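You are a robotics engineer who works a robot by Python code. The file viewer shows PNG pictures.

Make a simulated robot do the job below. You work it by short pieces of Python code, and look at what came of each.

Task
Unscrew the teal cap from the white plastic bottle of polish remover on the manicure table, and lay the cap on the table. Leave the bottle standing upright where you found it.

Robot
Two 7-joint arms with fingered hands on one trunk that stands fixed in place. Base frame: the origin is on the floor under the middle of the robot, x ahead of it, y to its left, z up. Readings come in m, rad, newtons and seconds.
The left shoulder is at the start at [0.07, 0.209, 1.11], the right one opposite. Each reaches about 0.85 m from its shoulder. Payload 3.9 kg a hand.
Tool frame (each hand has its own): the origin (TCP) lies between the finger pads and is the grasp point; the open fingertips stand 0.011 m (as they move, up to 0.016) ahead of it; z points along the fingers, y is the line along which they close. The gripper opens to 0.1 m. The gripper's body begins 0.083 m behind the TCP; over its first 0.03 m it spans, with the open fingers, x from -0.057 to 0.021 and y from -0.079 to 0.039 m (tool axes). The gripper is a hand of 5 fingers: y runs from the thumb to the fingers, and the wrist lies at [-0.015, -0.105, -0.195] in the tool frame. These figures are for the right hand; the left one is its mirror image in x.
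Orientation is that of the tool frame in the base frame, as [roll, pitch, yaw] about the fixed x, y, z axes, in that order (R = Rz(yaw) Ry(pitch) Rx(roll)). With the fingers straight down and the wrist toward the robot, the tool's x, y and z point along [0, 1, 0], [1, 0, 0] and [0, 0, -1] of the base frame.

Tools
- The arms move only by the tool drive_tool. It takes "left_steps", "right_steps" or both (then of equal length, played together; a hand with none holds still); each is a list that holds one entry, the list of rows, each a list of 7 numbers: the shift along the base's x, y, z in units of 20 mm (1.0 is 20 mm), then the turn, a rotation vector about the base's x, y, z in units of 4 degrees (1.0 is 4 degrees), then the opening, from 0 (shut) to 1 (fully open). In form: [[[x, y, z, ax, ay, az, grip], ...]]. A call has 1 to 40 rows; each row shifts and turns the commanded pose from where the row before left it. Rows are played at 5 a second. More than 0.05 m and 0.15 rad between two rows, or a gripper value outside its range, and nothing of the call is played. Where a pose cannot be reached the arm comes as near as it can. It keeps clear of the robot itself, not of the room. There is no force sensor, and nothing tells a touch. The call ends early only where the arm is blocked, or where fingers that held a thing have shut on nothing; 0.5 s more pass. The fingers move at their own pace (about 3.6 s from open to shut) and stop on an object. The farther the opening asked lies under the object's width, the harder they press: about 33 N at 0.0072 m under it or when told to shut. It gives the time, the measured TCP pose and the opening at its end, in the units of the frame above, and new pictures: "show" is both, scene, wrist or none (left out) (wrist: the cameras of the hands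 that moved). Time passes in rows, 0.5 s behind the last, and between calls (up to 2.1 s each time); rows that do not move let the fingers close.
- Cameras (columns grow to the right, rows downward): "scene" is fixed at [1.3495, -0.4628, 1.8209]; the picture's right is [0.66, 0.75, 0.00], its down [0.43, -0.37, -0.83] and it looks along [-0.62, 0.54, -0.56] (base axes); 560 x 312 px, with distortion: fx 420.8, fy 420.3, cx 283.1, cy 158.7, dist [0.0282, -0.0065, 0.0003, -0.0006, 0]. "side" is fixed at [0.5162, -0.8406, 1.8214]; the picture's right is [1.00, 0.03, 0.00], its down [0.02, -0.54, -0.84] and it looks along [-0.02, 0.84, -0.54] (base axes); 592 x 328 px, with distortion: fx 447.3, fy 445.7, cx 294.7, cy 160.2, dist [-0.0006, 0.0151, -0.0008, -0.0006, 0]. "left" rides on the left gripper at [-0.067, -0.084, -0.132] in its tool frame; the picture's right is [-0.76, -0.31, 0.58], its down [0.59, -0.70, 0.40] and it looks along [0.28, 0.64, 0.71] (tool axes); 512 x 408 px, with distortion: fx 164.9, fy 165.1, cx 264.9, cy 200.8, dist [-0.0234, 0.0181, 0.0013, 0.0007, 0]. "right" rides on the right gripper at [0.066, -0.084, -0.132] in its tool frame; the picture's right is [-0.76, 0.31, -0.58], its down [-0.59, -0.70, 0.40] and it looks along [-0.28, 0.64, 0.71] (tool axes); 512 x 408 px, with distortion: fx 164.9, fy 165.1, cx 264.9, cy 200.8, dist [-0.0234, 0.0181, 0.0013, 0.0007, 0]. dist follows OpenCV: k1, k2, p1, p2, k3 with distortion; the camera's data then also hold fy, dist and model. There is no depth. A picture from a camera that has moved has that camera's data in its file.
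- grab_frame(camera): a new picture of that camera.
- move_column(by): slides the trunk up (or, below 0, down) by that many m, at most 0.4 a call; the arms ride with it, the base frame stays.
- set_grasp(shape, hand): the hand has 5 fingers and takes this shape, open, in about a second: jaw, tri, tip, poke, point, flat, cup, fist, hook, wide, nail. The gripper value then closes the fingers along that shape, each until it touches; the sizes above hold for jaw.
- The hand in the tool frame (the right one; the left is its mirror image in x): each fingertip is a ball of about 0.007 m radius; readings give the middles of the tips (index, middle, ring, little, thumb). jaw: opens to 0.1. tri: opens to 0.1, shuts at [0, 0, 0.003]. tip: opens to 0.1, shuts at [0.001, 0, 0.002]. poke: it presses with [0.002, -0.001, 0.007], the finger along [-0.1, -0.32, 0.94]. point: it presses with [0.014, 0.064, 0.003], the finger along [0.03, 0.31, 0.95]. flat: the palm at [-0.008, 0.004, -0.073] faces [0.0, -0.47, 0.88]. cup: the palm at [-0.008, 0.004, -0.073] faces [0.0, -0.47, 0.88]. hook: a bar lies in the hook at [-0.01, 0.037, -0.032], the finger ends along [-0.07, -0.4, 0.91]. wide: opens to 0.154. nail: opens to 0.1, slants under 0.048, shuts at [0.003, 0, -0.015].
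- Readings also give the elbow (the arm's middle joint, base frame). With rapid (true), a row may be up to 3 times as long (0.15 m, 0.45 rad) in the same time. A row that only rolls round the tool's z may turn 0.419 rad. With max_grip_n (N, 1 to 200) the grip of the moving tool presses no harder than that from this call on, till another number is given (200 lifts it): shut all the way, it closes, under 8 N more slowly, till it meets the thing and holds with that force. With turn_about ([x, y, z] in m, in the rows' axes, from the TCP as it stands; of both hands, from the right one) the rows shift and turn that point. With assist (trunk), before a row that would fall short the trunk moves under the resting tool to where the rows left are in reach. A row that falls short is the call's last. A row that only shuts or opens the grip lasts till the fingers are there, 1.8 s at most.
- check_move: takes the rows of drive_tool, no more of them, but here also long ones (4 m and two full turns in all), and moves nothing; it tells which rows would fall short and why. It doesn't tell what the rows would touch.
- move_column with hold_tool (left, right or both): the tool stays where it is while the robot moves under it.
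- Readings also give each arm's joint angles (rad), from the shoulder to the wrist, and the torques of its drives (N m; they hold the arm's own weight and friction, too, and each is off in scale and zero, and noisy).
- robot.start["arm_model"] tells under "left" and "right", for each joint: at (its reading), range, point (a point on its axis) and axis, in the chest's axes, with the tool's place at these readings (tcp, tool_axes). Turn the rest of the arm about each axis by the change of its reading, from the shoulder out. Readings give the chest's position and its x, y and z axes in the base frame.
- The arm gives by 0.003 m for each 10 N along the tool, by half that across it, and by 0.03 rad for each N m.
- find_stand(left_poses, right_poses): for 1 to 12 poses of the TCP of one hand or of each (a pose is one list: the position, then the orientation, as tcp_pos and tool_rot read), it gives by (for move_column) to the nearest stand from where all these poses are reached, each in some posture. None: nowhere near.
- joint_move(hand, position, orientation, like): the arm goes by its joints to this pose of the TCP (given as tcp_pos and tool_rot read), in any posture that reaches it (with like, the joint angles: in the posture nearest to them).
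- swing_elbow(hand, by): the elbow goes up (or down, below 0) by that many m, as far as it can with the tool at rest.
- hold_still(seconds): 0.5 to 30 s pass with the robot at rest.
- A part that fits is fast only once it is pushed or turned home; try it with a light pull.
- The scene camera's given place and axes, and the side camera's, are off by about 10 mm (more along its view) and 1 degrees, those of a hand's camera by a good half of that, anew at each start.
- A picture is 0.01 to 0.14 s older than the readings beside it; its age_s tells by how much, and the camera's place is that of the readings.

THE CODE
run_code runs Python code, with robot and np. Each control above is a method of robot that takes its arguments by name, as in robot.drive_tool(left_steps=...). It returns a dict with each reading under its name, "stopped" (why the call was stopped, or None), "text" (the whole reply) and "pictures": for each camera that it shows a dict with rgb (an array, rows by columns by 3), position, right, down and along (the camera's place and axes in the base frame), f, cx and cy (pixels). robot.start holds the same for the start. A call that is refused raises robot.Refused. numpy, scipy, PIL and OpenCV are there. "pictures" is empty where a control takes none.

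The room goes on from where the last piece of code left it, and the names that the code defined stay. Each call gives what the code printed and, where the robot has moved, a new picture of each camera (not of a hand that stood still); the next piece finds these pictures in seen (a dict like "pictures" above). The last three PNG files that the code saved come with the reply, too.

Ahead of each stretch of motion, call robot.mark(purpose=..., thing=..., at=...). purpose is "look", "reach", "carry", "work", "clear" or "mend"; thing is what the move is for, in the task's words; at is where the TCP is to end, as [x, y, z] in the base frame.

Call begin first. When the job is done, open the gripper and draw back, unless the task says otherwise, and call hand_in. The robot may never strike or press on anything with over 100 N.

Request:
begin()

```text
The code runs in /workdir/runs/start0.
t: 0.0
left_tcp_pos: [0.424, 0.5383, 1.0282]
left_tool_rot: [3.142, 0.001, 1.57]
left_finger_gap: 0.1
left_shape: jaw
left_fingertips: [[-0.0065, 0.0551, 0.0], [0.0108, 0.0565, 0.0043], [0.0275, 0.0576, 0.0003], [0.0429, 0.0531, -0.0213], [0.0002, -0.0576, 0.0028]]
left_joint angles: [2.567, 0.04, -1.157, 1.791, -2.215, 1.293, 1.091]
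left_joint torques: [10.73, -7.16, -4.23, -5.97, 0.62, 0.35, -0.06]
left_elbow: [0.2357, 0.2464, 1.3439]
right_tcp_pos: [0.4157, 0.1192, 1.0932]
right_tool_rot: [-3.14, 0.0, 2.248]
right_finger_gap: 0.0998
right_shape: jaw
right_fingertips: [[0.0054, 0.0548, 0.0001], [-0.0115, 0.0562, 0.0033], [-0.028, 0.0574, 0.0005], [-0.043, 0.0532, -0.0212], [-0.0002, -0.0584, 0.0033]]
right_joint angles: [2.779, 0.215, 1.0, 1.911, 2.08, 0.787, -2.667]
right_joint torques: [9.05, 4.56, 3.37, -6.94, -0.34, -0.52, 0.08]
right_elbow: [0.187, -0.2429, 1.372]
trunk travel left (down, up): [-0.752, 0.088]
chest position: [0.0005, -0.0002, 1.1092]
chest axes: [[1.0, 0.0, 0.0], [0.0, 1.0, 0.0], [0.0, 0.0, 1.0]]
at 0 s; pictures: scene, right, left, side
```

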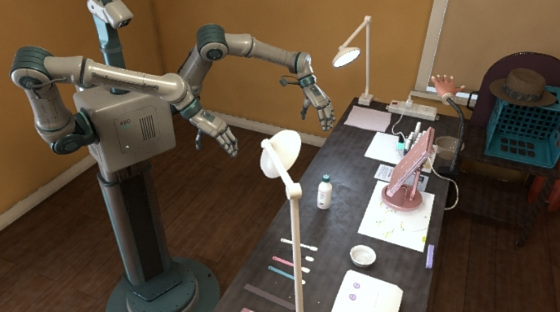

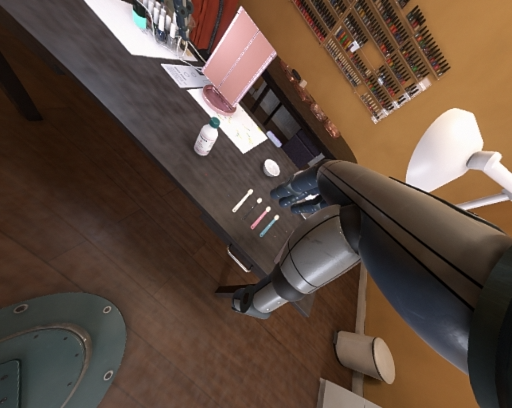

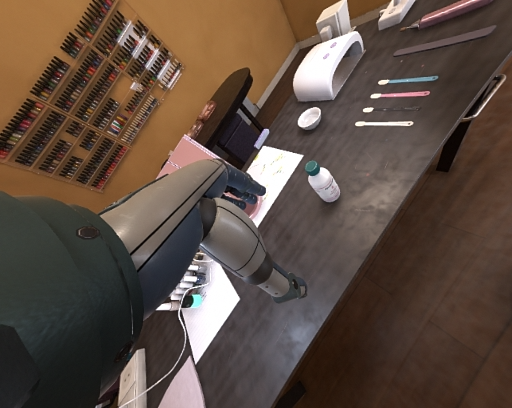

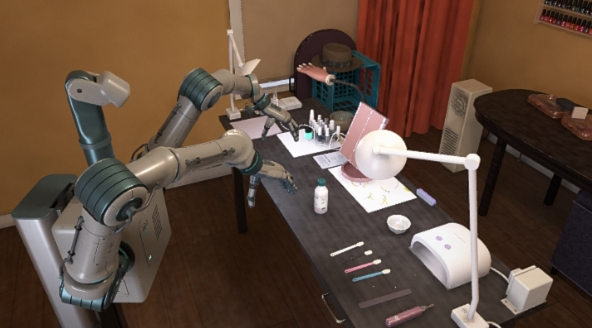

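```python
import cv2, json
from PIL import Image
S=robot.start
print(S.keys())
print(S['arm_model'])
for k,p in S['pictures'].items():
    print(k,{a:(b if a!='rgb' else b.shape) for a,b in p.items()})
def save(p,name,box=None,sc=3):
    im=Image.fromarray(p['rgb'] if isinstance(p,dict) else p)
    if box: im=im.crop(box)
    im=im.resize((int(im.width*sc),int(im.height*sc)),Image.BICUBIC); im.save(name)
P0=S['pictures']
save(P0['scene'],'a.png',(200,60,500,312),4)
save(P0['side'],'b.png',(220,80,520,328),4)
save(P0['left'],'c.png',None,2.5)
```

```text
dict_keys(['stopped', 'text', 't', 'left_tcp_pos', 'left_tool_rot', 'left_finger_gap', 'left_shape', 'left_fingertips', 'left_joint angles', 'left_joint torques', 'left_elbow', 'right_tcp_pos', 'right_tool_rot', 'right_finger_gap', 'right_shape', 'right_fingertips', 'right_joint angles', 'right_joint torques', 'right_elbow', 'trunk travel left (down, up)', 'chest position', 'chest axes', 'pictures', 'arm_model'])
{'left': {'at': [2.56686, 0.04049, -1.1575, 1.79036, -2.21535, 1.29346, 1.09153], 'range': [[-1.15192, 2.96706], [-0.40143, 2.56563], [-2.56563, 2.56563], [0.03491, 2.51327], [-2.86234, 2.86234], [-2.86234, 2.86234], [-3.00197, 3.00197]], 'point': [[0.07, 0.1395, 0.0], [0.07, 0.2087, 0.0], [0.1169, 0.2122, 0.0725], [0.2359, 0.2475, 0.2343], [0.2743, 0.3499, 0.211], [0.318, 0.5525, 0.1134], [0.3512, 0.5525, 0.0695]], 'axis': [[0.0, -1.0, 0.0], [-0.8394, 0.0, 0.5435], [-0.5431, -0.0404, -0.8387], [-0.7775, 0.4013, 0.4842], [-0.191, -0.8843, 0.4261], [-0.9148, -0.3988, -0.064], [-0.6025, -0.0003, 0.7982]], 'slides': [False, False, False, False, False, False, False], 'tcp': [0.4234, 0.5376, -0.0815], 'tool_axes': [[0.0006, 1.0, 0.0008], [1.0, -0.0006, 0.0008], [0.0008, 0.0008, -1.0]]}, 'right': {'at': [2.77926, 0.21502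, 1.00025, 1.91183, 2.08043, 0.78784, -2.66669], 'range': [[-1.15192, 2.96706], [-0.40143, 2.56563], [-2.56563, 2.56563], [0.03491, 2.51327], [-2.86234, 2.86234], [-2.86234, 2.86234], [-3.00197, 3.00197]], 'point': [[0.07, -0.1395, 0.0], [0.07, -0.2088, 0.0], [0.0999, -0.2272, 0.079], [0.1867, -0.2458, 0.2625], [0.2473, -0.1524, 0.2525], [0.3435, 0.0415, 0.1774], [0.3692, 0.0623, 0.1335]], 'axis': [[0.0, -1.0, 0.0], [0.935, 0.0, -0.3545], [0.3464, -0.2133, 0.9135], [-0.7461, 0.5276, 0.4061], [0.42, 0.8463, -0.3278], [-0.4956, 0.5902, -0.6372], [0.4683, 0.379, -0.7982]], 'slides': [False, False, False, False, False, False, False], 'tcp': [0.4159, 0.1194, -0.0175], 'tool_axes': [[-0.6284, 0.7779, 0.0007], [0.7779, 0.6284, 0.0008], [0.0001, 0.0011, -1.0]]}}
scene {'position': array([ 1.3495, -0.4628,  1.8209]), 'right': array([0.6572, 0.7538, 0.    ]), 'down': array([ 0.4258, -0.3713, -0.8251]), 'along': array([-0.6219,  0.5422, -0.565 ]), 'f': 420.8, 'cx': 283.1, 'cy': 158.7, 'fy': 420.3, 'dist': array([ 0.0282, -0.0065,  0.0003, -0.0006,  0.    ]), 'model': 'radial', 'age_s': 0.049, 'rgb': (312, 560, 3)}
right {'position': array([0.3079, 0.1187, 1.2243]), 'right': array([ 0.7137, -0.3975,  0.5767]), 'down': array([-0.1782, -0.8993, -0.3993]), 'along': array([ 0.6774,  0.1822, -0.7127]), 'f': 164.9, 'cx': 264.9, 'cy': 200.8, 'fy': 165.1, 'dist': array([-0.0234,  0.0181,  0.0013,  0.0007,  0.    ]), 'model': 'radial', 'age_s': 0.045, 'rgb': (408, 512, 3)}
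left {'position': array([0.3397, 0.4703, 1.1594]), 'right': array([-0.3066, -0.7564, -0.5778]), 'down': array([-0.7026,  0.5894, -0.3987]), 'along': array([ 0.6421,  0.2836, -0.7122]), 'f': 164.9, 'cx': 264.9, 'cy': 200.8, 'fy': 165.1, 'dist': array([-0.0234,  0.0181,  0.0013,  0.0007,  0.    ]), 'model': 'radial', 'age_s': 0.029, 'rgb': (408, 512, 3)}
side {'position': array([ 0.5162, -0.8406,  1.8214]), 'right': array([0.9996, 0.0288, 0.    ]), 'down': array([ 0.0155, -0.5366, -0.8437]), 'along': array([-0.0243,  0.8434, -0.5368]), 'f': 447.3, 'cx': 294.7, 'cy': 160.2, 'fy': 445.7, 'dist': array([-0.0006,  0.0151, -0.0008, -0.0006,  0.    ]), 'model': 'radial', 'age_s': 0.043, 'rgb': (328, 592, 3)}
at 0 s; pictures: a.png, b.png, c.png
```

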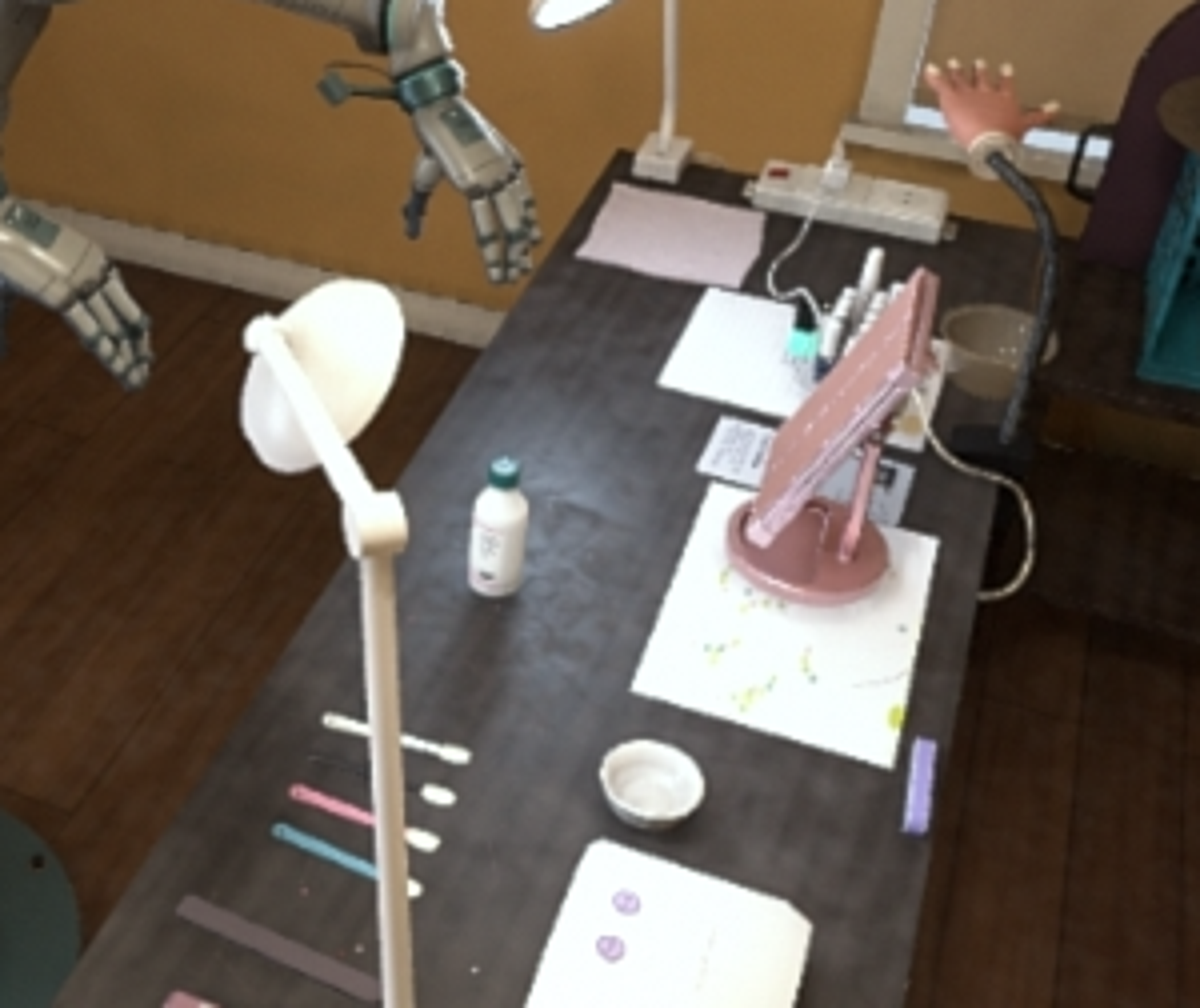

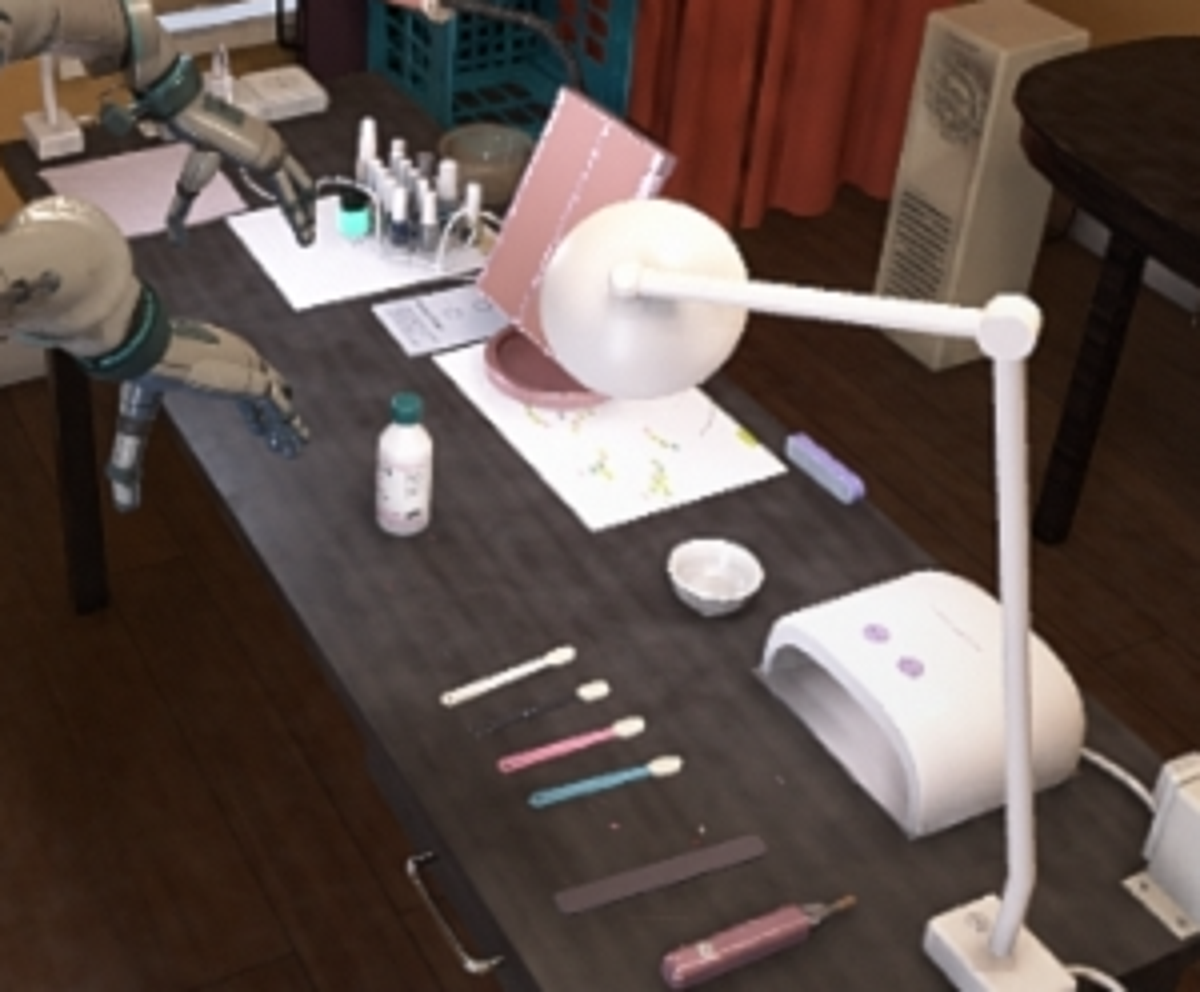

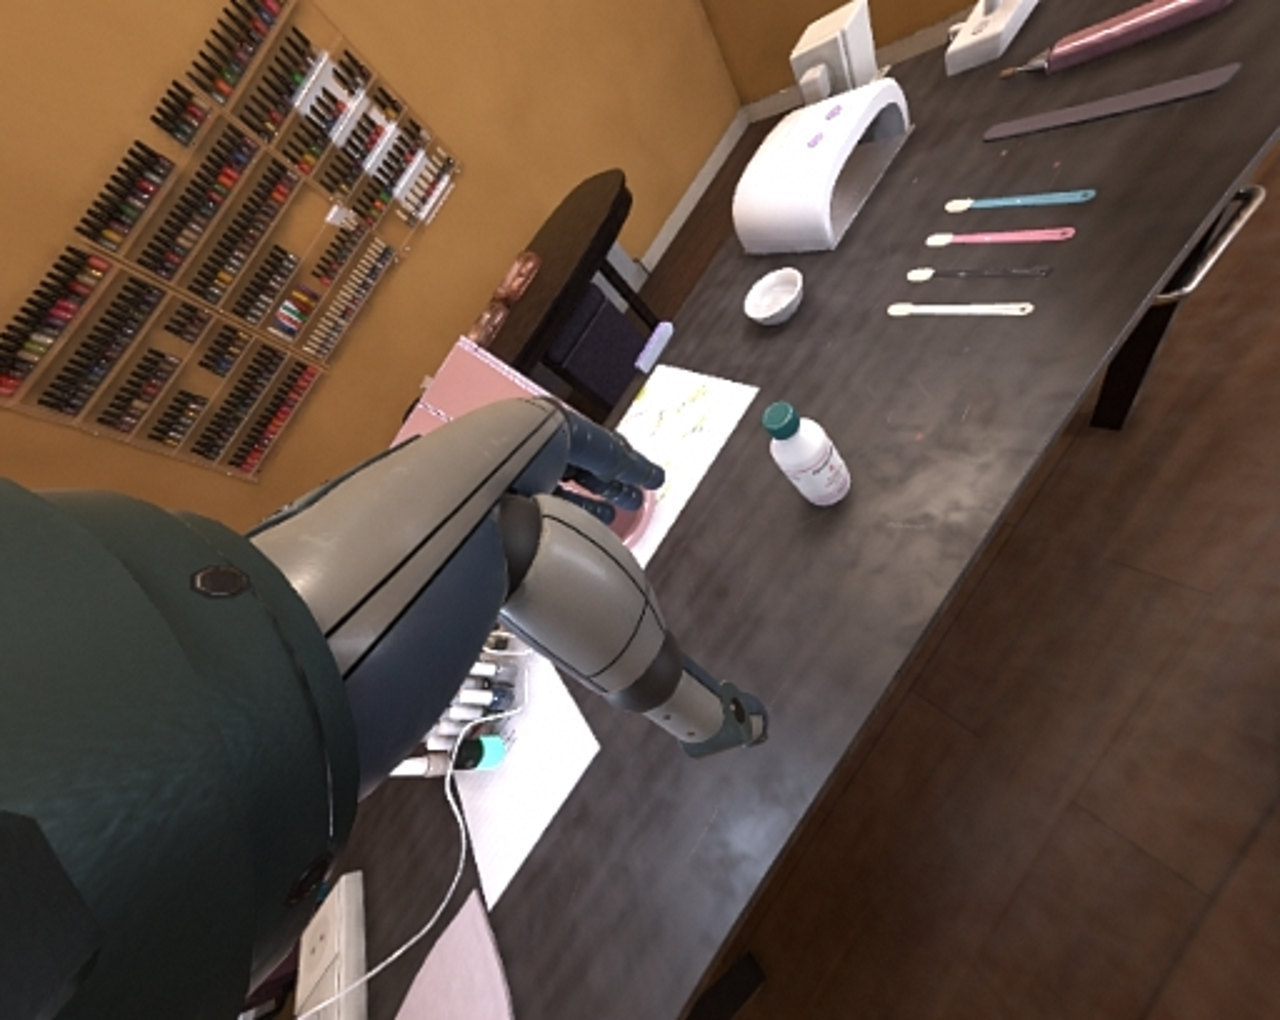

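```python
def crop(p,c,r=25,sc=12):
    im=Image.fromarray(p['rgb']).crop((c[0]-r,c[1]-r,c[0]+r,c[1]+r)).resize((2*r*sc,2*r*sc),Image.BICUBIC)
    return np.array(im)
cs={'scene':(325,192),'side':(321,196),'left':(322,181),'right':(207,137)}
ims=[crop(P0[k],c) for k,c in cs.items()]
Image.fromarray(np.vstack([np.hstack(ims[:2]),np.hstack(ims[2:])])).save('a.png')
save(P0['right'],'b.png',None,2.5)
def ray(p,uv):
    K=np.array([[p['f'],0,p['cx']],[0,p.get('fy',p['f']),p['cy']],[0,0,1]])
    n=cv2.undistortPointsIter(np.array([[uv]],float),K,np.array(p['dist'],float),None,None,(3,100,1e-9))[0,0]
    d=n[0]*np.array(p['right'])+n[1]*np.array(p['down'])+np.array(p['along'])
    return np.array(p['position']),d/np.linalg.norm(d)
def proj(p,X):
    X=np.atleast_2d(X)-np.array(p['position'])
    Xc=np.stack([X@p['right'],X@p['down'],X@p['along']],1)
    K=np.array([[p['f'],0,p['cx']],[0,p.get('fy',p['f']),p['cy']],[0,0,1]])
    return cv2.projectPoints(Xc,np.zeros(3),np.zeros(3),K,np.array(p['dist'],float))[0][:,0]
def tri(obs):
    A=np.zeros((3,3));b=np.zeros(3)
    for p,uv in obs:
        o,d=ray(p,uv);M=np.eye(3)-np.outer(d,d);A+=M;b+=M@o
    X=np.linalg.solve(A,b)
    return X,[np.round(proj(p,X)[0]-uv,1) for p,uv in obs]
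def onz(p,uv,z):
    o,d=ray(p,uv);return o+d*(z-o[2])/d[2]
```

```text
at 0 s; pictures: a.png, b.png
```

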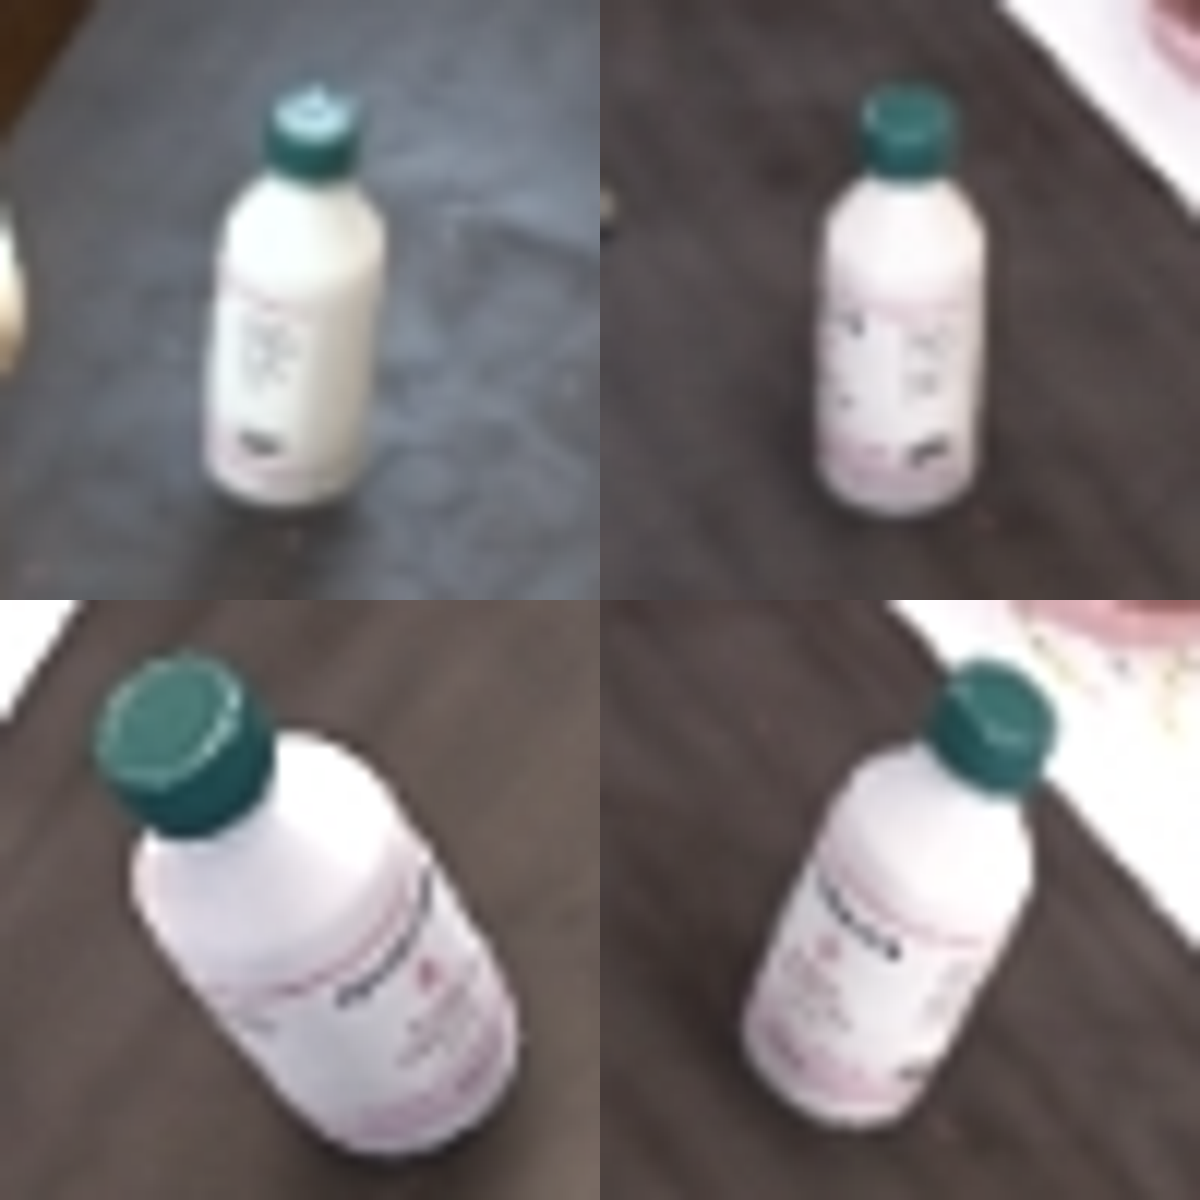

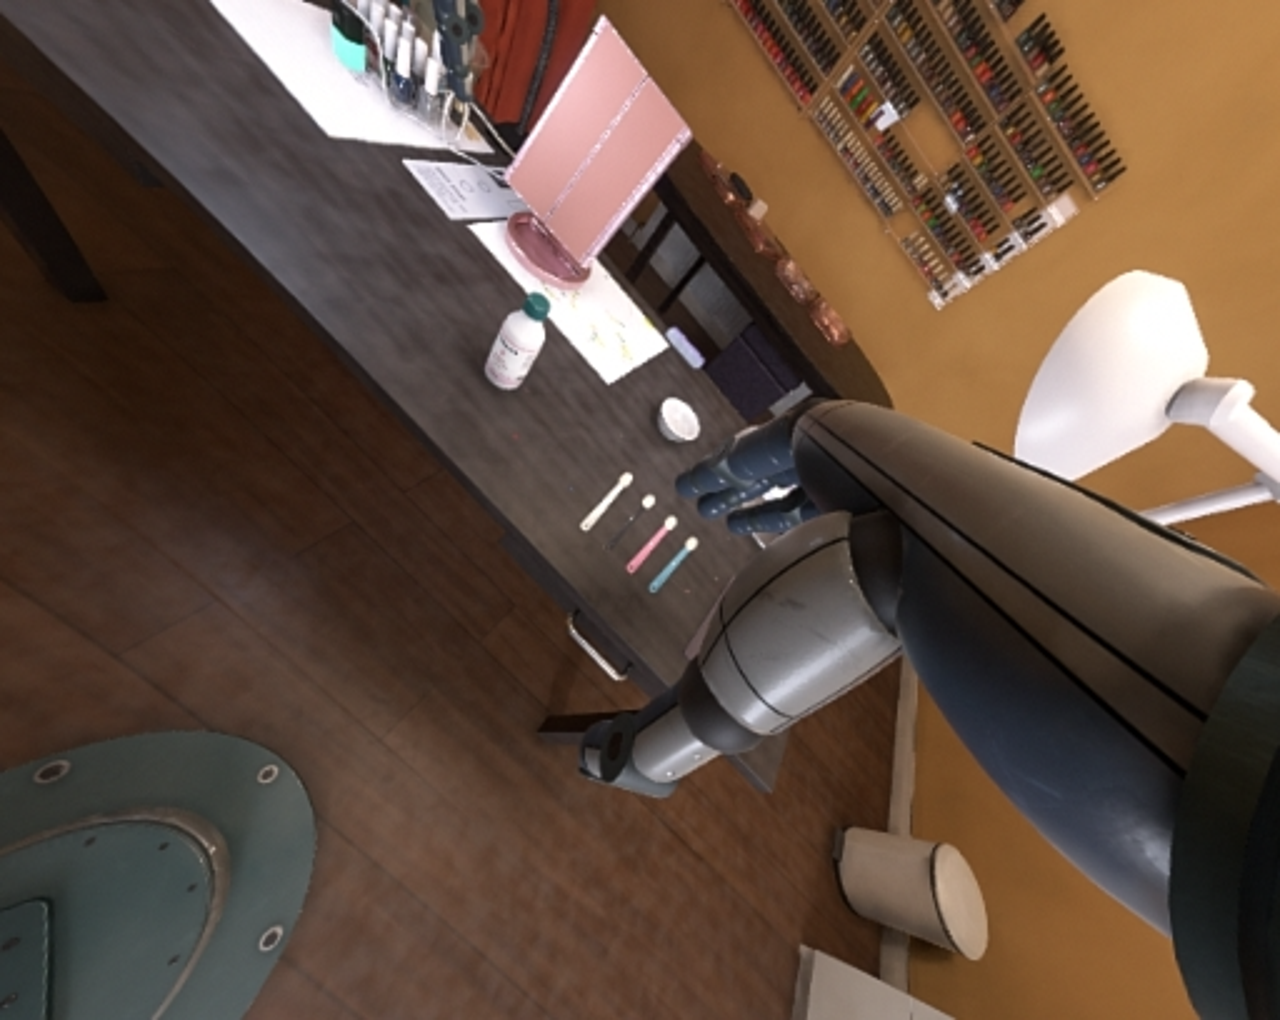

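```python
def uv(k,x,y,r=25,sc=12): 
    c=cs[k];return np.array([c[0]-r+x/sc-0.5,c[1]-r+y/sc-0.5])
top={'scene':uv('scene',315,112),'side':uv('side',308,116),'left':uv('left',170,120),'right':uv('right',398,103)}
print('cap top',tri([(P0[k],v) for k,v in top.items()]))
print('hands only',tri([(P0[k],top[k]) for k in ('left','right')]))
print('fixed only',tri([(P0[k],top[k]) for k in ('scene','side')]))
def A(x,y): return np.array([200+x/4-.5,60+y/4-.5])
def B(x,y): return np.array([220+x/4-.5,80+y/4-.5])
def C(x,y): return np.array([x/2.5-.5,y/2.5-.5])
pts={'papercorner':dict(scene=A(632,691),side=B(595,531),left=C(759,387),right=C(608,384)),
'papercorner2':dict(scene=A(893,768),side=B(787,470),left=C(659,364),right=C(668,344)),
'whitebrushtip':dict(scene=A(329,720),side=B(447,699),left=C(1028,309),right=C(585,527)),
'pinktip':dict(scene=A(295,792),side=B(504,766),left=C(1070,233),right=C(630,569)),
'bluetip':dict(scene=A(279,830),side=B(535,801),left=C(1090,196),right=C(653,588)),
'paper3':dict(scene=A(658,382),side=B(298,309),left=C(600,746),right=C(330,137)),
'bowl':dict(scene=A(652,780),side=B(715,570),left=C(772,294),right=C(680,418)),
'lampjoint':dict(scene=A(262,335),side=B(626,279),right=C(1235,400)),
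'lampelbow':dict(scene=A(378,522),side=B(1010,327)),
'mirrortopR':dict(scene=A(922,375),side=B(672,160),left=C(463,338),right=C(692,135)),
'mirrortopL':dict(scene=A(922,268),side=B(565,88),right=C(604,17)),
'captop':top}
for n,o in pts.items():
    X,e=tri([(P0[k],v) for k,v in o.items()]);print(n,X.round(4),e)
```

```text
cap top (array([0.55493795, 0.44797591, 0.92051106]), [array([3.6, 1.5]), array([-4.9, -0.3]), array([ 2.7, -2.3]), array([ 2.4, -0. ])])
hands only (array([0.5545793 , 0.45373482, 0.91591902]), [array([1.1, 1.1]), array([ 1. , -0.5])])
fixed only (array([0.56949021, 0.41122821, 0.94932247]), [array([-0.3,  1. ]), array([-0.2, -1. ])])
papercorner [0.7297 0.4374 0.7856] [array([4. , 0.4]), array([-4.9,  0.3]), array([ 1.1, -0.3]), array([2.5, 0.9])]
papercorner2 [0.9236 0.5336 0.7827] [array([ 3.3, -0.2]), array([-4.5,  1.1]), array([-0.5,  0.3]), array([2.3, 1.3])]
whitebrushtip [0.5896 0.2202 0.7852] [array([5.9, 0.9]), array([-4.5,  0.1]), array([ 6. , -2.3]), array([2.2, 1.2])]
pinktip [0.6312 0.1494 0.7829] [array([6.6, 0.9]), array([-4.7,  0.3]), array([ 6.3, -2.6]), array([2.4, 1.6])]
bluetip [0.6531 0.1148 0.7823] [array([6.8, 1. ]), array([-4.5,  0.3]), array([ 6.3, -3.2]), array([2.1, 1.8])]
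paper3 [0.4516 0.7811 0.808 ] [array([0.2, 1.7]), array([-3.5, -0.3]), array([-1.1,  1. ]), array([5.3, 1. ])]
bowl [0.8219 0.3526 0.8118] [array([4.9, 0.2]), array([-4.9,  0.7]), array([ 1.1, -0.6]), array([2.1, 1.1])]
lampjoint [0.6759 0.0816 1.2675] [array([4.9, 2.2]), array([-3.6,  0.5]), array([14.6,  1.9])]
lampelbow [ 0.8744 -0.0199  1.3024] [array([ 0.1, -0.3]), array([0.1, 0.3])]
mirrortopR [0.8067 0.6538 1.0516] [array([1.6, 2.1]), array([-3.3,  1.1]), array([-3.5, -1.4]), array([1.5, 0.7])]
mirrortopL [0.7182 0.7885 1.0635] [array([1.8, 1.7]), array([-3.4,  0.6]), array([ 2.8, -1.4])]
captop [0.5549 0.448  0.9205] [array([3.6, 1.5]), array([-4.9, -0.3]), array([ 2.7, -2.3]), array([ 2.4, -0. ])]
at 0 s; pictures: none, as the robot has not moved
```

```python
from scipy.spatial.transform import Rotation as Ro
from PIL import ImageDraw
def pose(r,h): return np.array(r[h+'_tcp_pos']),Ro.from_euler('xyz',r[h+'_tool_rot']).as_matrix()
def tips(r,h):
    p,R=pose(r,h);return p+np.array(r[h+'_fingertips'])@R.T
def ov(p,Xs,c,r=25,sc=12,col='red',rad=3):
    c=(int(c[0]),int(c[1]))
    im=Image.fromarray(crop(p,c,r,sc));d=ImageDraw.Draw(im)
    for u in proj(p,Xs):
        x=(u[0]+.5-c[0]+r)*sc;y=(u[1]+.5-c[1]+r)*sc
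        d.ellipse((x-rad,y-rad,x+rad,y+rad),fill=col)
    d.text((5,5),str(c),fill='yellow')
    return np.array(im)
ims=[]
for k in ('scene','side'):
    for h in ('left','right'):
        T=tips(S,h);ims.append(ov(P0[k],T,proj(P0[k],pose(S,h)[0])[0]))
Image.fromarray(np.vstack([np.hstack(ims[:2]),np.hstack(ims[2:])])).save('a.png')
ims=[ov(P0[h],tips(S,h),proj(P0[h],pose(S,h)[0])[0]+[0,15],75,4) for h in ('left','right')]
Image.fromarray(np.hstack(ims)).save('b.png')
Image.fromarray(ov(P0['right'],tips(S,'left'),(170,40),40,12)).save('c.png')
```

```text
at 0 s; pictures: a.png, b.png, c.png
```

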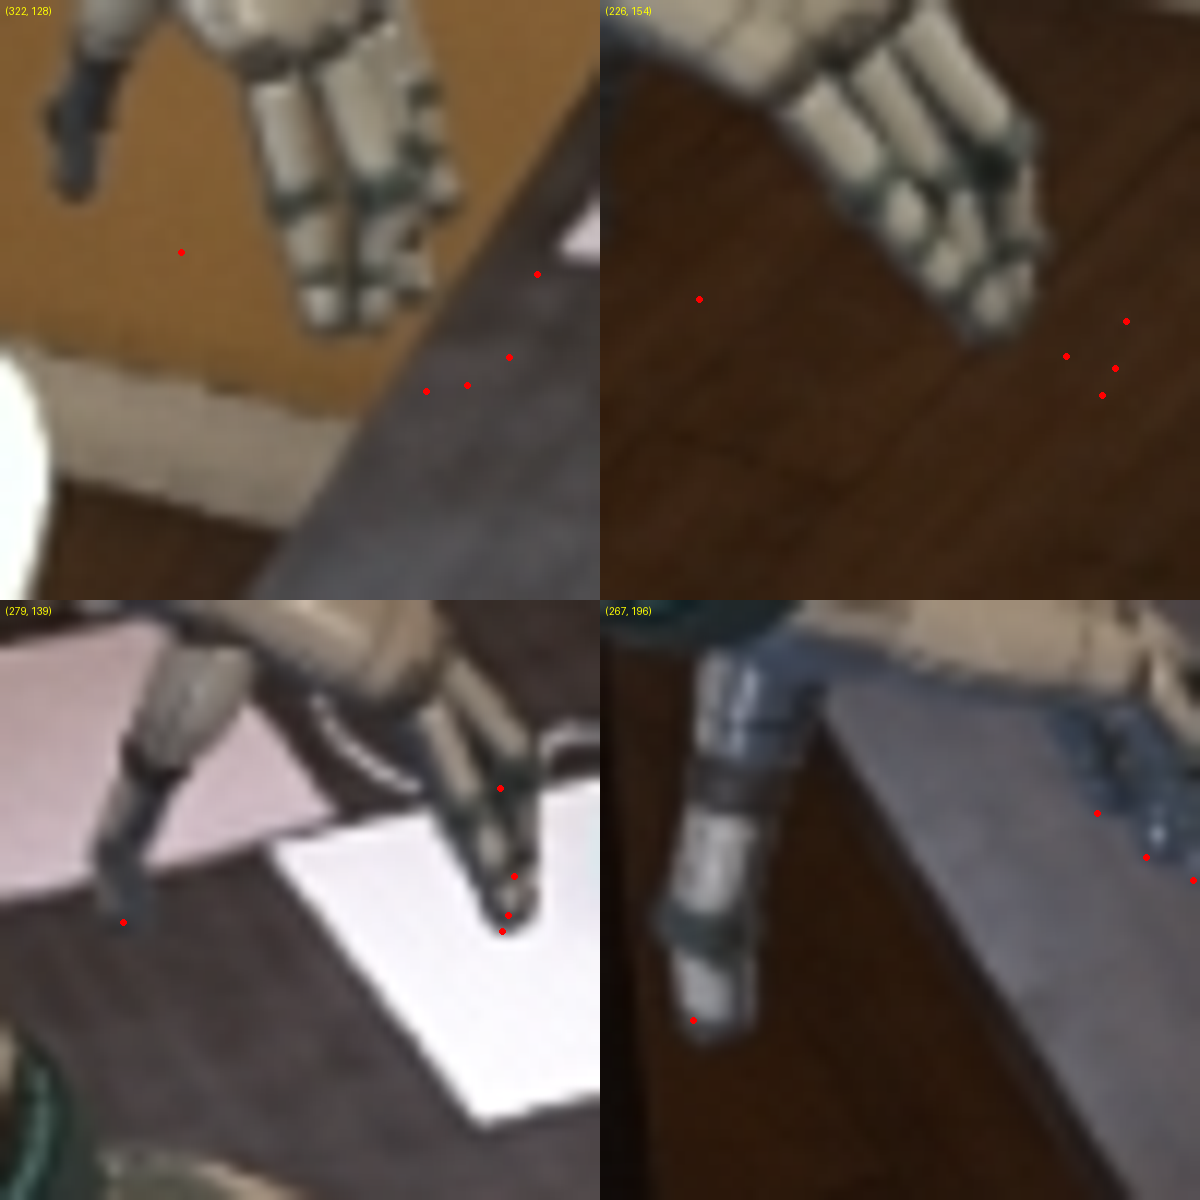

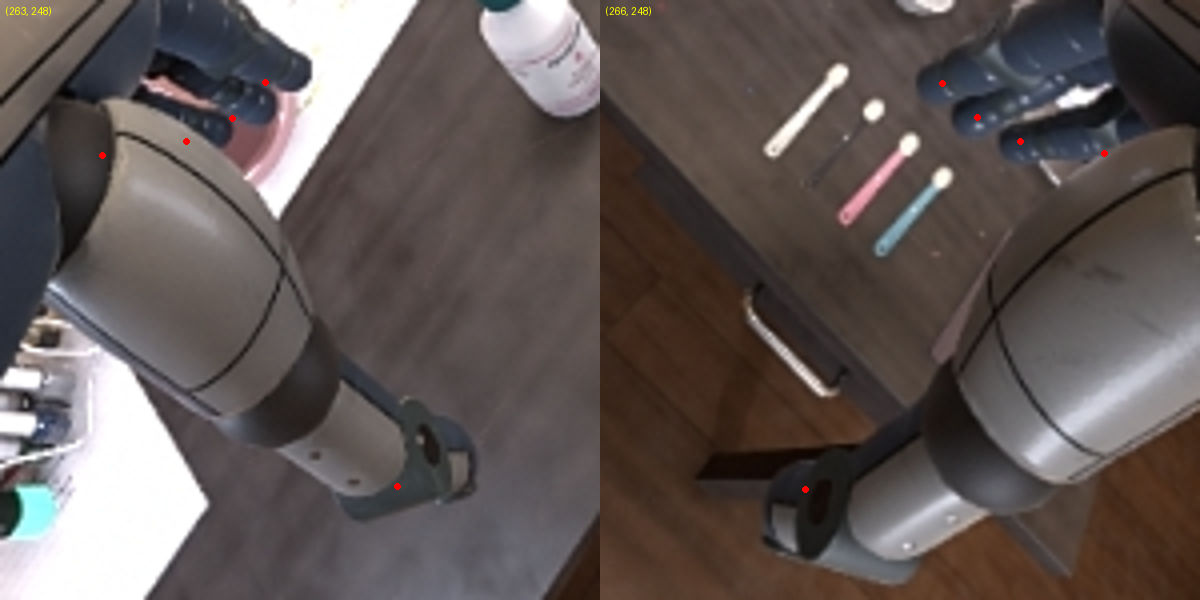

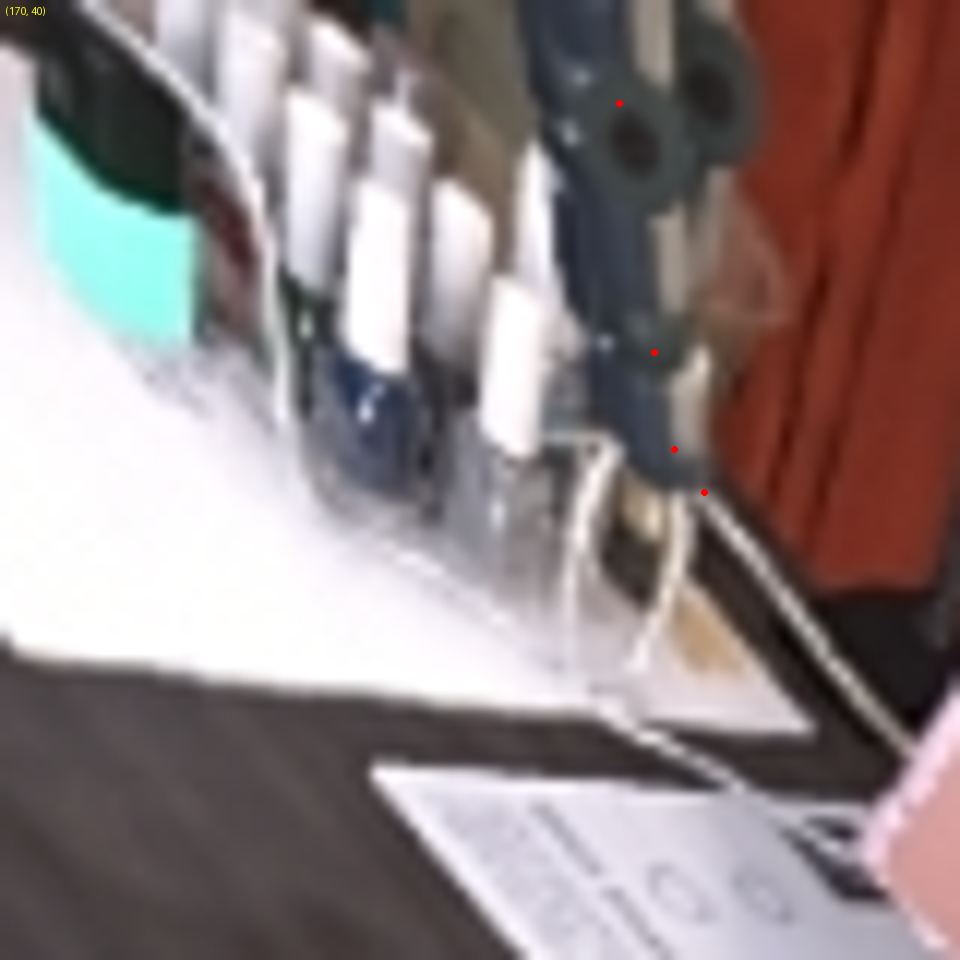

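```python
from scipy.optimize import least_squares
CAMS=['scene','side','left','right']
def corr(p,d):
    Rm=np.stack([p['right'],p['down'],p['along']],1)
    q=dict(p);q['position']=np.array(p['position'])+Rm@d[:3]
    R2=Rm@Ro.from_rotvec(d[3:6]).as_matrix()
    q['right'],q['down'],q['along']=R2[:,0],R2[:,1],R2[:,2];return q
def U(c,x,y,r=25,sc=12): return np.array([c[0]-r+x/sc-0.5,c[1]-r+y/sc-0.5])
TL,TR=tips(S,'left'),tips(S,'right')
known=[] # cam, pic, X, uv, sigma
for X,u in [(TL[4],(75,180)),(TL[0],(325,312)),(TL[1],(367,308)),(TL[2],(410,283)),(TL[3],(437,197))]: known.append(('scene',P0['scene'],X,U((322,128),*u),.7))
for X,u in [(TR[2],(385,322))]: known.append(('scene',P0['scene'],X,U((226,154),*u),.8))
for X,u in [(TL[4],(130,313)),(TL[0],(508,312))]: known.append(('side',P0['side'],X,U((279,139),*u),.7))
for X,u in [(TR[4],(110,415)),(TR[1],(560,238))]: known.append(('side',P0['side'],X,U((267,196),*u),.8))
for X,u,s in [(TL[0],(291,71),1),(TL[1],(257,105),1),(TL[2],(213,127),1),(TL[4],(437,460),3)]: known.append(('left',P0['left'],X,U((263,248),*u,75,4),s))
for X,u,s in [(TR[0],(337,85),1),(TR[1],(372,120),1),(TR[2],(418,146),1),(TR[4],(202,503),3)]: known.append(('right',P0['right'],X,U((266,248),*u,75,4),s))
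known.append(('right',P0['right'],TL[0],U((170,40),668,462,40,12),.8))
free={n:[(k,P0[k],v,.7) for k,v in o.items()] for n,o in pts.items() if n not in('lampjoint','bowl')}
ontable={'papercorner':0,'papercorner2':0,'paper3':0,'whitebrushtip':.002,'pinktip':.002,'bluetip':.002}
def BA(verbose=True):
    global D,XP,ZT
    names=list(free)
    X0=[tri([(p,v) for k,p,v,s in free[n]])[0] for n in names]
    def res(x,show=False):
        d={k:x[6*i:6*i+6] for i,k in enumerate(CAMS)};zt=x[24];X=x[25:].reshape(-1,3);r=[]
        for k in CAMS:
            f=1 if k in('scene','side') else .6
            r+=list(d[k]/(f*np.array([.007,.007,.012,.012,.012,.012])))
        for k,p,Xk,u,s in known:
            e=proj(corr(p,d[k]),Xk)[0]-u;r+=list(e/s)
            if show and np.abs(e/s).max()>1.5: print('known',k,e.round(1))
        for n,Xn in zip(names,X):
            es=[]
            for k,p,u,s in free[n]:
                e=proj(corr(p,d[k]),Xn)[0]-u;r+=list(e/s);es.append((k[:2],*e.round(1).tolist()))
            if n in ontable: r.append((Xn[2]-zt-ontable[n])/.0015)
            if show: print(n,Xn.round(4),es)
        return np.array(r)
    o=least_squares(res,np.r_[np.zeros(24),.78,np.ravel(X0)],loss='soft_l1',f_scale=2,x_scale=.01)
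    res(o.x,verbose)
    D={k:o.x[6*i:6*i+6] for i,k in enumerate(CAMS)};ZT=o.x[24];XP=dict(zip(names,o.x[25:].reshape(-1,3)))
    sd=np.sqrt(np.diag(np.linalg.inv(o.jac.T@o.jac)))
    print('zt',ZT,sd[24],'cap sd',sd[25:].reshape(-1,3)[names.index('captop')].round(4))
    for k in D: print(k,D[k].round(4))
BA()
```

```text
papercorner [0.7461 0.4494 0.7672] [('sc', 0.2, -0.0), ('si', -0.2, 0.0), ('le', 0.1, 0.4), ('ri', 0.5, 0.2)]
papercorner2 [0.9426 0.5455 0.7669] [('sc', 0.1, -0.3), ('si', -0.0, 0.0), ('le', -0.0, 0.2), ('ri', 0.3, 0.6)]
whitebrushtip [0.6004 0.2271 0.7689] [('sc', -0.2, -0.2), ('si', 0.0, 0.2), ('le', -0.0, 0.1), ('ri', 0.1, -0.2)]
pinktip [0.6419 0.1549 0.7687] [('sc', 0.1, -0.1), ('si', -0.0, 0.1), ('le', 0.1, 0.1), ('ri', 0.3, -0.2)]
bluetip [0.6635 0.1199 0.7686] [('sc', 0.1, 0.0), ('si', 0.0, -0.1), ('le', 0.1, -0.2), ('ri', -0.2, -0.1)]
paper3 [0.4611 0.8315 0.7672] [('sc', -0.1, 0.5), ('si', -0.2, 0.1), ('le', -0.4, 0.1), ('ri', 0.0, 0.1)]
lampelbow [ 0.8835 -0.0015  1.2844] [('sc', -0.0, 0.0), ('si', -0.0, -0.0)]
mirrortopR [0.8234 0.6672 1.0427] [('sc', -0.3, -0.2), ('si', 0.5, -0.4), ('le', -0.2, 0.1), ('ri', -0.3, 0.4)]
mirrortopL [0.7344 0.8077 1.0487] [('sc', 0.0, -0.1), ('si', -0.0, 0.1), ('ri', 0.0, 0.0)]
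captop [0.5686 0.4614 0.9034] [('sc', -0.1, -0.0), ('si', -0.3, -0.1), ('le', -0.1, 0.3), ('ri', 0.6, 0.1)]
zt 0.7669361385387815 0.002276792743181132 cap sd [0.0016 0.0015 0.0019]
scene [ 0.0039 -0.001   0.0184 -0.0153  0.0192 -0.0063]
side [-0.0006 -0.0011 -0.005  -0.0036 -0.0013  0.0092]
left [-0.0072  0.0019 -0.0053 -0.0119 -0.0023  0.0069]
right [-0.0004 -0.0025  0.0023 -0.008   0.0108  0.0016]
at 0 s; pictures: none, as the robot has not moved
```

```python
def cp(k,p): return corr(p,D[k])
def ring(c,r,z,n=24): 
    a=np.linspace(0,2*np.pi,n,endpoint=False);return np.stack([c[0]+r*np.cos(a),c[1]+r*np.sin(a),np.full(n,z)],1)
c0=XP['captop']
M=np.vstack([ring(c0,.0145,c0[2]),ring(c0,.0145,c0[2]-.017),ring(c0,.0265,ZT+.095),ring(c0,.0265,ZT+.002)])
ims=[ov(cp(k,P0[k]),M,cs[k],rad=2) for k in CAMS]
Image.fromarray(np.vstack([np.hstack(ims[:2]),np.hstack(ims[2:])])).save('a.png')
AM=S['arm_model']
def fk(h,q,cz,all=False):
    m=AM[h];R=np.eye(3);t=np.zeros(3);P=[]
    for i in range(7):
        a=np.array(m['axis'][i]);a=a/np.linalg.norm(a);p=np.array(m['point'][i])
        P.append(R@p+t)
        Ri=cv2.Rodrigues(a*(q[i]-m['at'][i]))[0]
        t=t+R@(p-Ri@p);R=R@Ri
    o=np.array([0,0,cz])
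    tcp=R@np.array(m['tcp'])+t+o;Rt=R@np.array(m['tool_axes']).T
    return (tcp,Rt,np.array(P)+o) if all else (tcp,Rt)
def ik(h,p,R,cz,q0,w=.002):
    rg=np.array(AM[h]['range']);q0=np.clip(q0,rg[:,0]+.021,rg[:,1]-.021)
    def f(q):
        t,Rt=fk(h,q,cz);return np.r_[t-p,.3*Ro.from_matrix(Rt@R.T).as_rotvec(),w*(q-q0)]
    o=least_squares(f,q0,bounds=(rg[:,0]+.02,rg[:,1]-.02));return o.x,np.linalg.norm(o.fun[:6])
for q4 in (0.04,.2,.3,.4,.5,.7):
    q=np.array(AM['right']['at']);q[3]=q4;t,R,P=fk('right',q,0,True);print(q4,np.linalg.norm(P[5]-P[1]),np.linalg.norm(t-P[5]))
print(R.T@(P[5]-t),R.T@(P[6]-t))
def sideR(az,pitch=0):
    a=np.radians(az);b=np.radians(pitch)
    z=np.array([np.cos(a)*np.cos(b),np.sin(a)*np.cos(b),-np.sin(b)]);y=np.array([np.sin(a),-np.cos(a),0]);return np.stack([np.cross(y,z),y,z],1)
def rpy(R): return Ro.from_matrix(R).as_euler('xyz').tolist()
for az in (70,76,82,88):
  for pt in (0,8):
    R=sideR(az,pt);p=np.r_[c0[:2],ZT+.072]+.003*R[:,2]
    print(az,pt,robot.find_stand(right_poses=[list(p)+rpy(R)])['text'])
# table edges
for k,u in [('side',B(165,400)),('side',B(365,735)),('side',B(535,990)),('scene',A(617,150)),('scene',A(60,1000)),('left',C(700,1015)),('left',C(1275,140))]:
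    print(onz(cp(k,P0[k]),u,ZT).round(3))
```

```text
0.04 0.6260597129855429 0.22202743073773565
0.2 0.6278237639912604 0.22202743073773562
0.3 0.626898813047173 0.22202743073773565
0.4 0.624416369769201 0.2220274307377356
0.5 0.6203827520586078 0.2220274307377357
0.7 0.6077070029982159 0.22202743073773562
[-0.01496582 -0.1051164  -0.19499293] [-0.01496611 -0.07208877 -0.15106748]
solution.py:74: UserWarning: Gimbal lock detected. Setting third angle to zero since it is not possible to uniquely determine all angles.
70 0 by: None
70 8 by: None
76 0 by: None
76 8 by: None
82 0 by: None
82 8 by: None
88 0 by: None
88 8 by: None
[0.33  0.656 0.767]
[0.533 0.189 0.767]
[ 0.649 -0.05   0.767]
[0.066 1.228 0.767]
[ 0.677 -0.095  0.767]
[0.253 0.782 0.767]
[0.599 0.062 0.767]
at 0 s; pictures: scene, side, a.png
```

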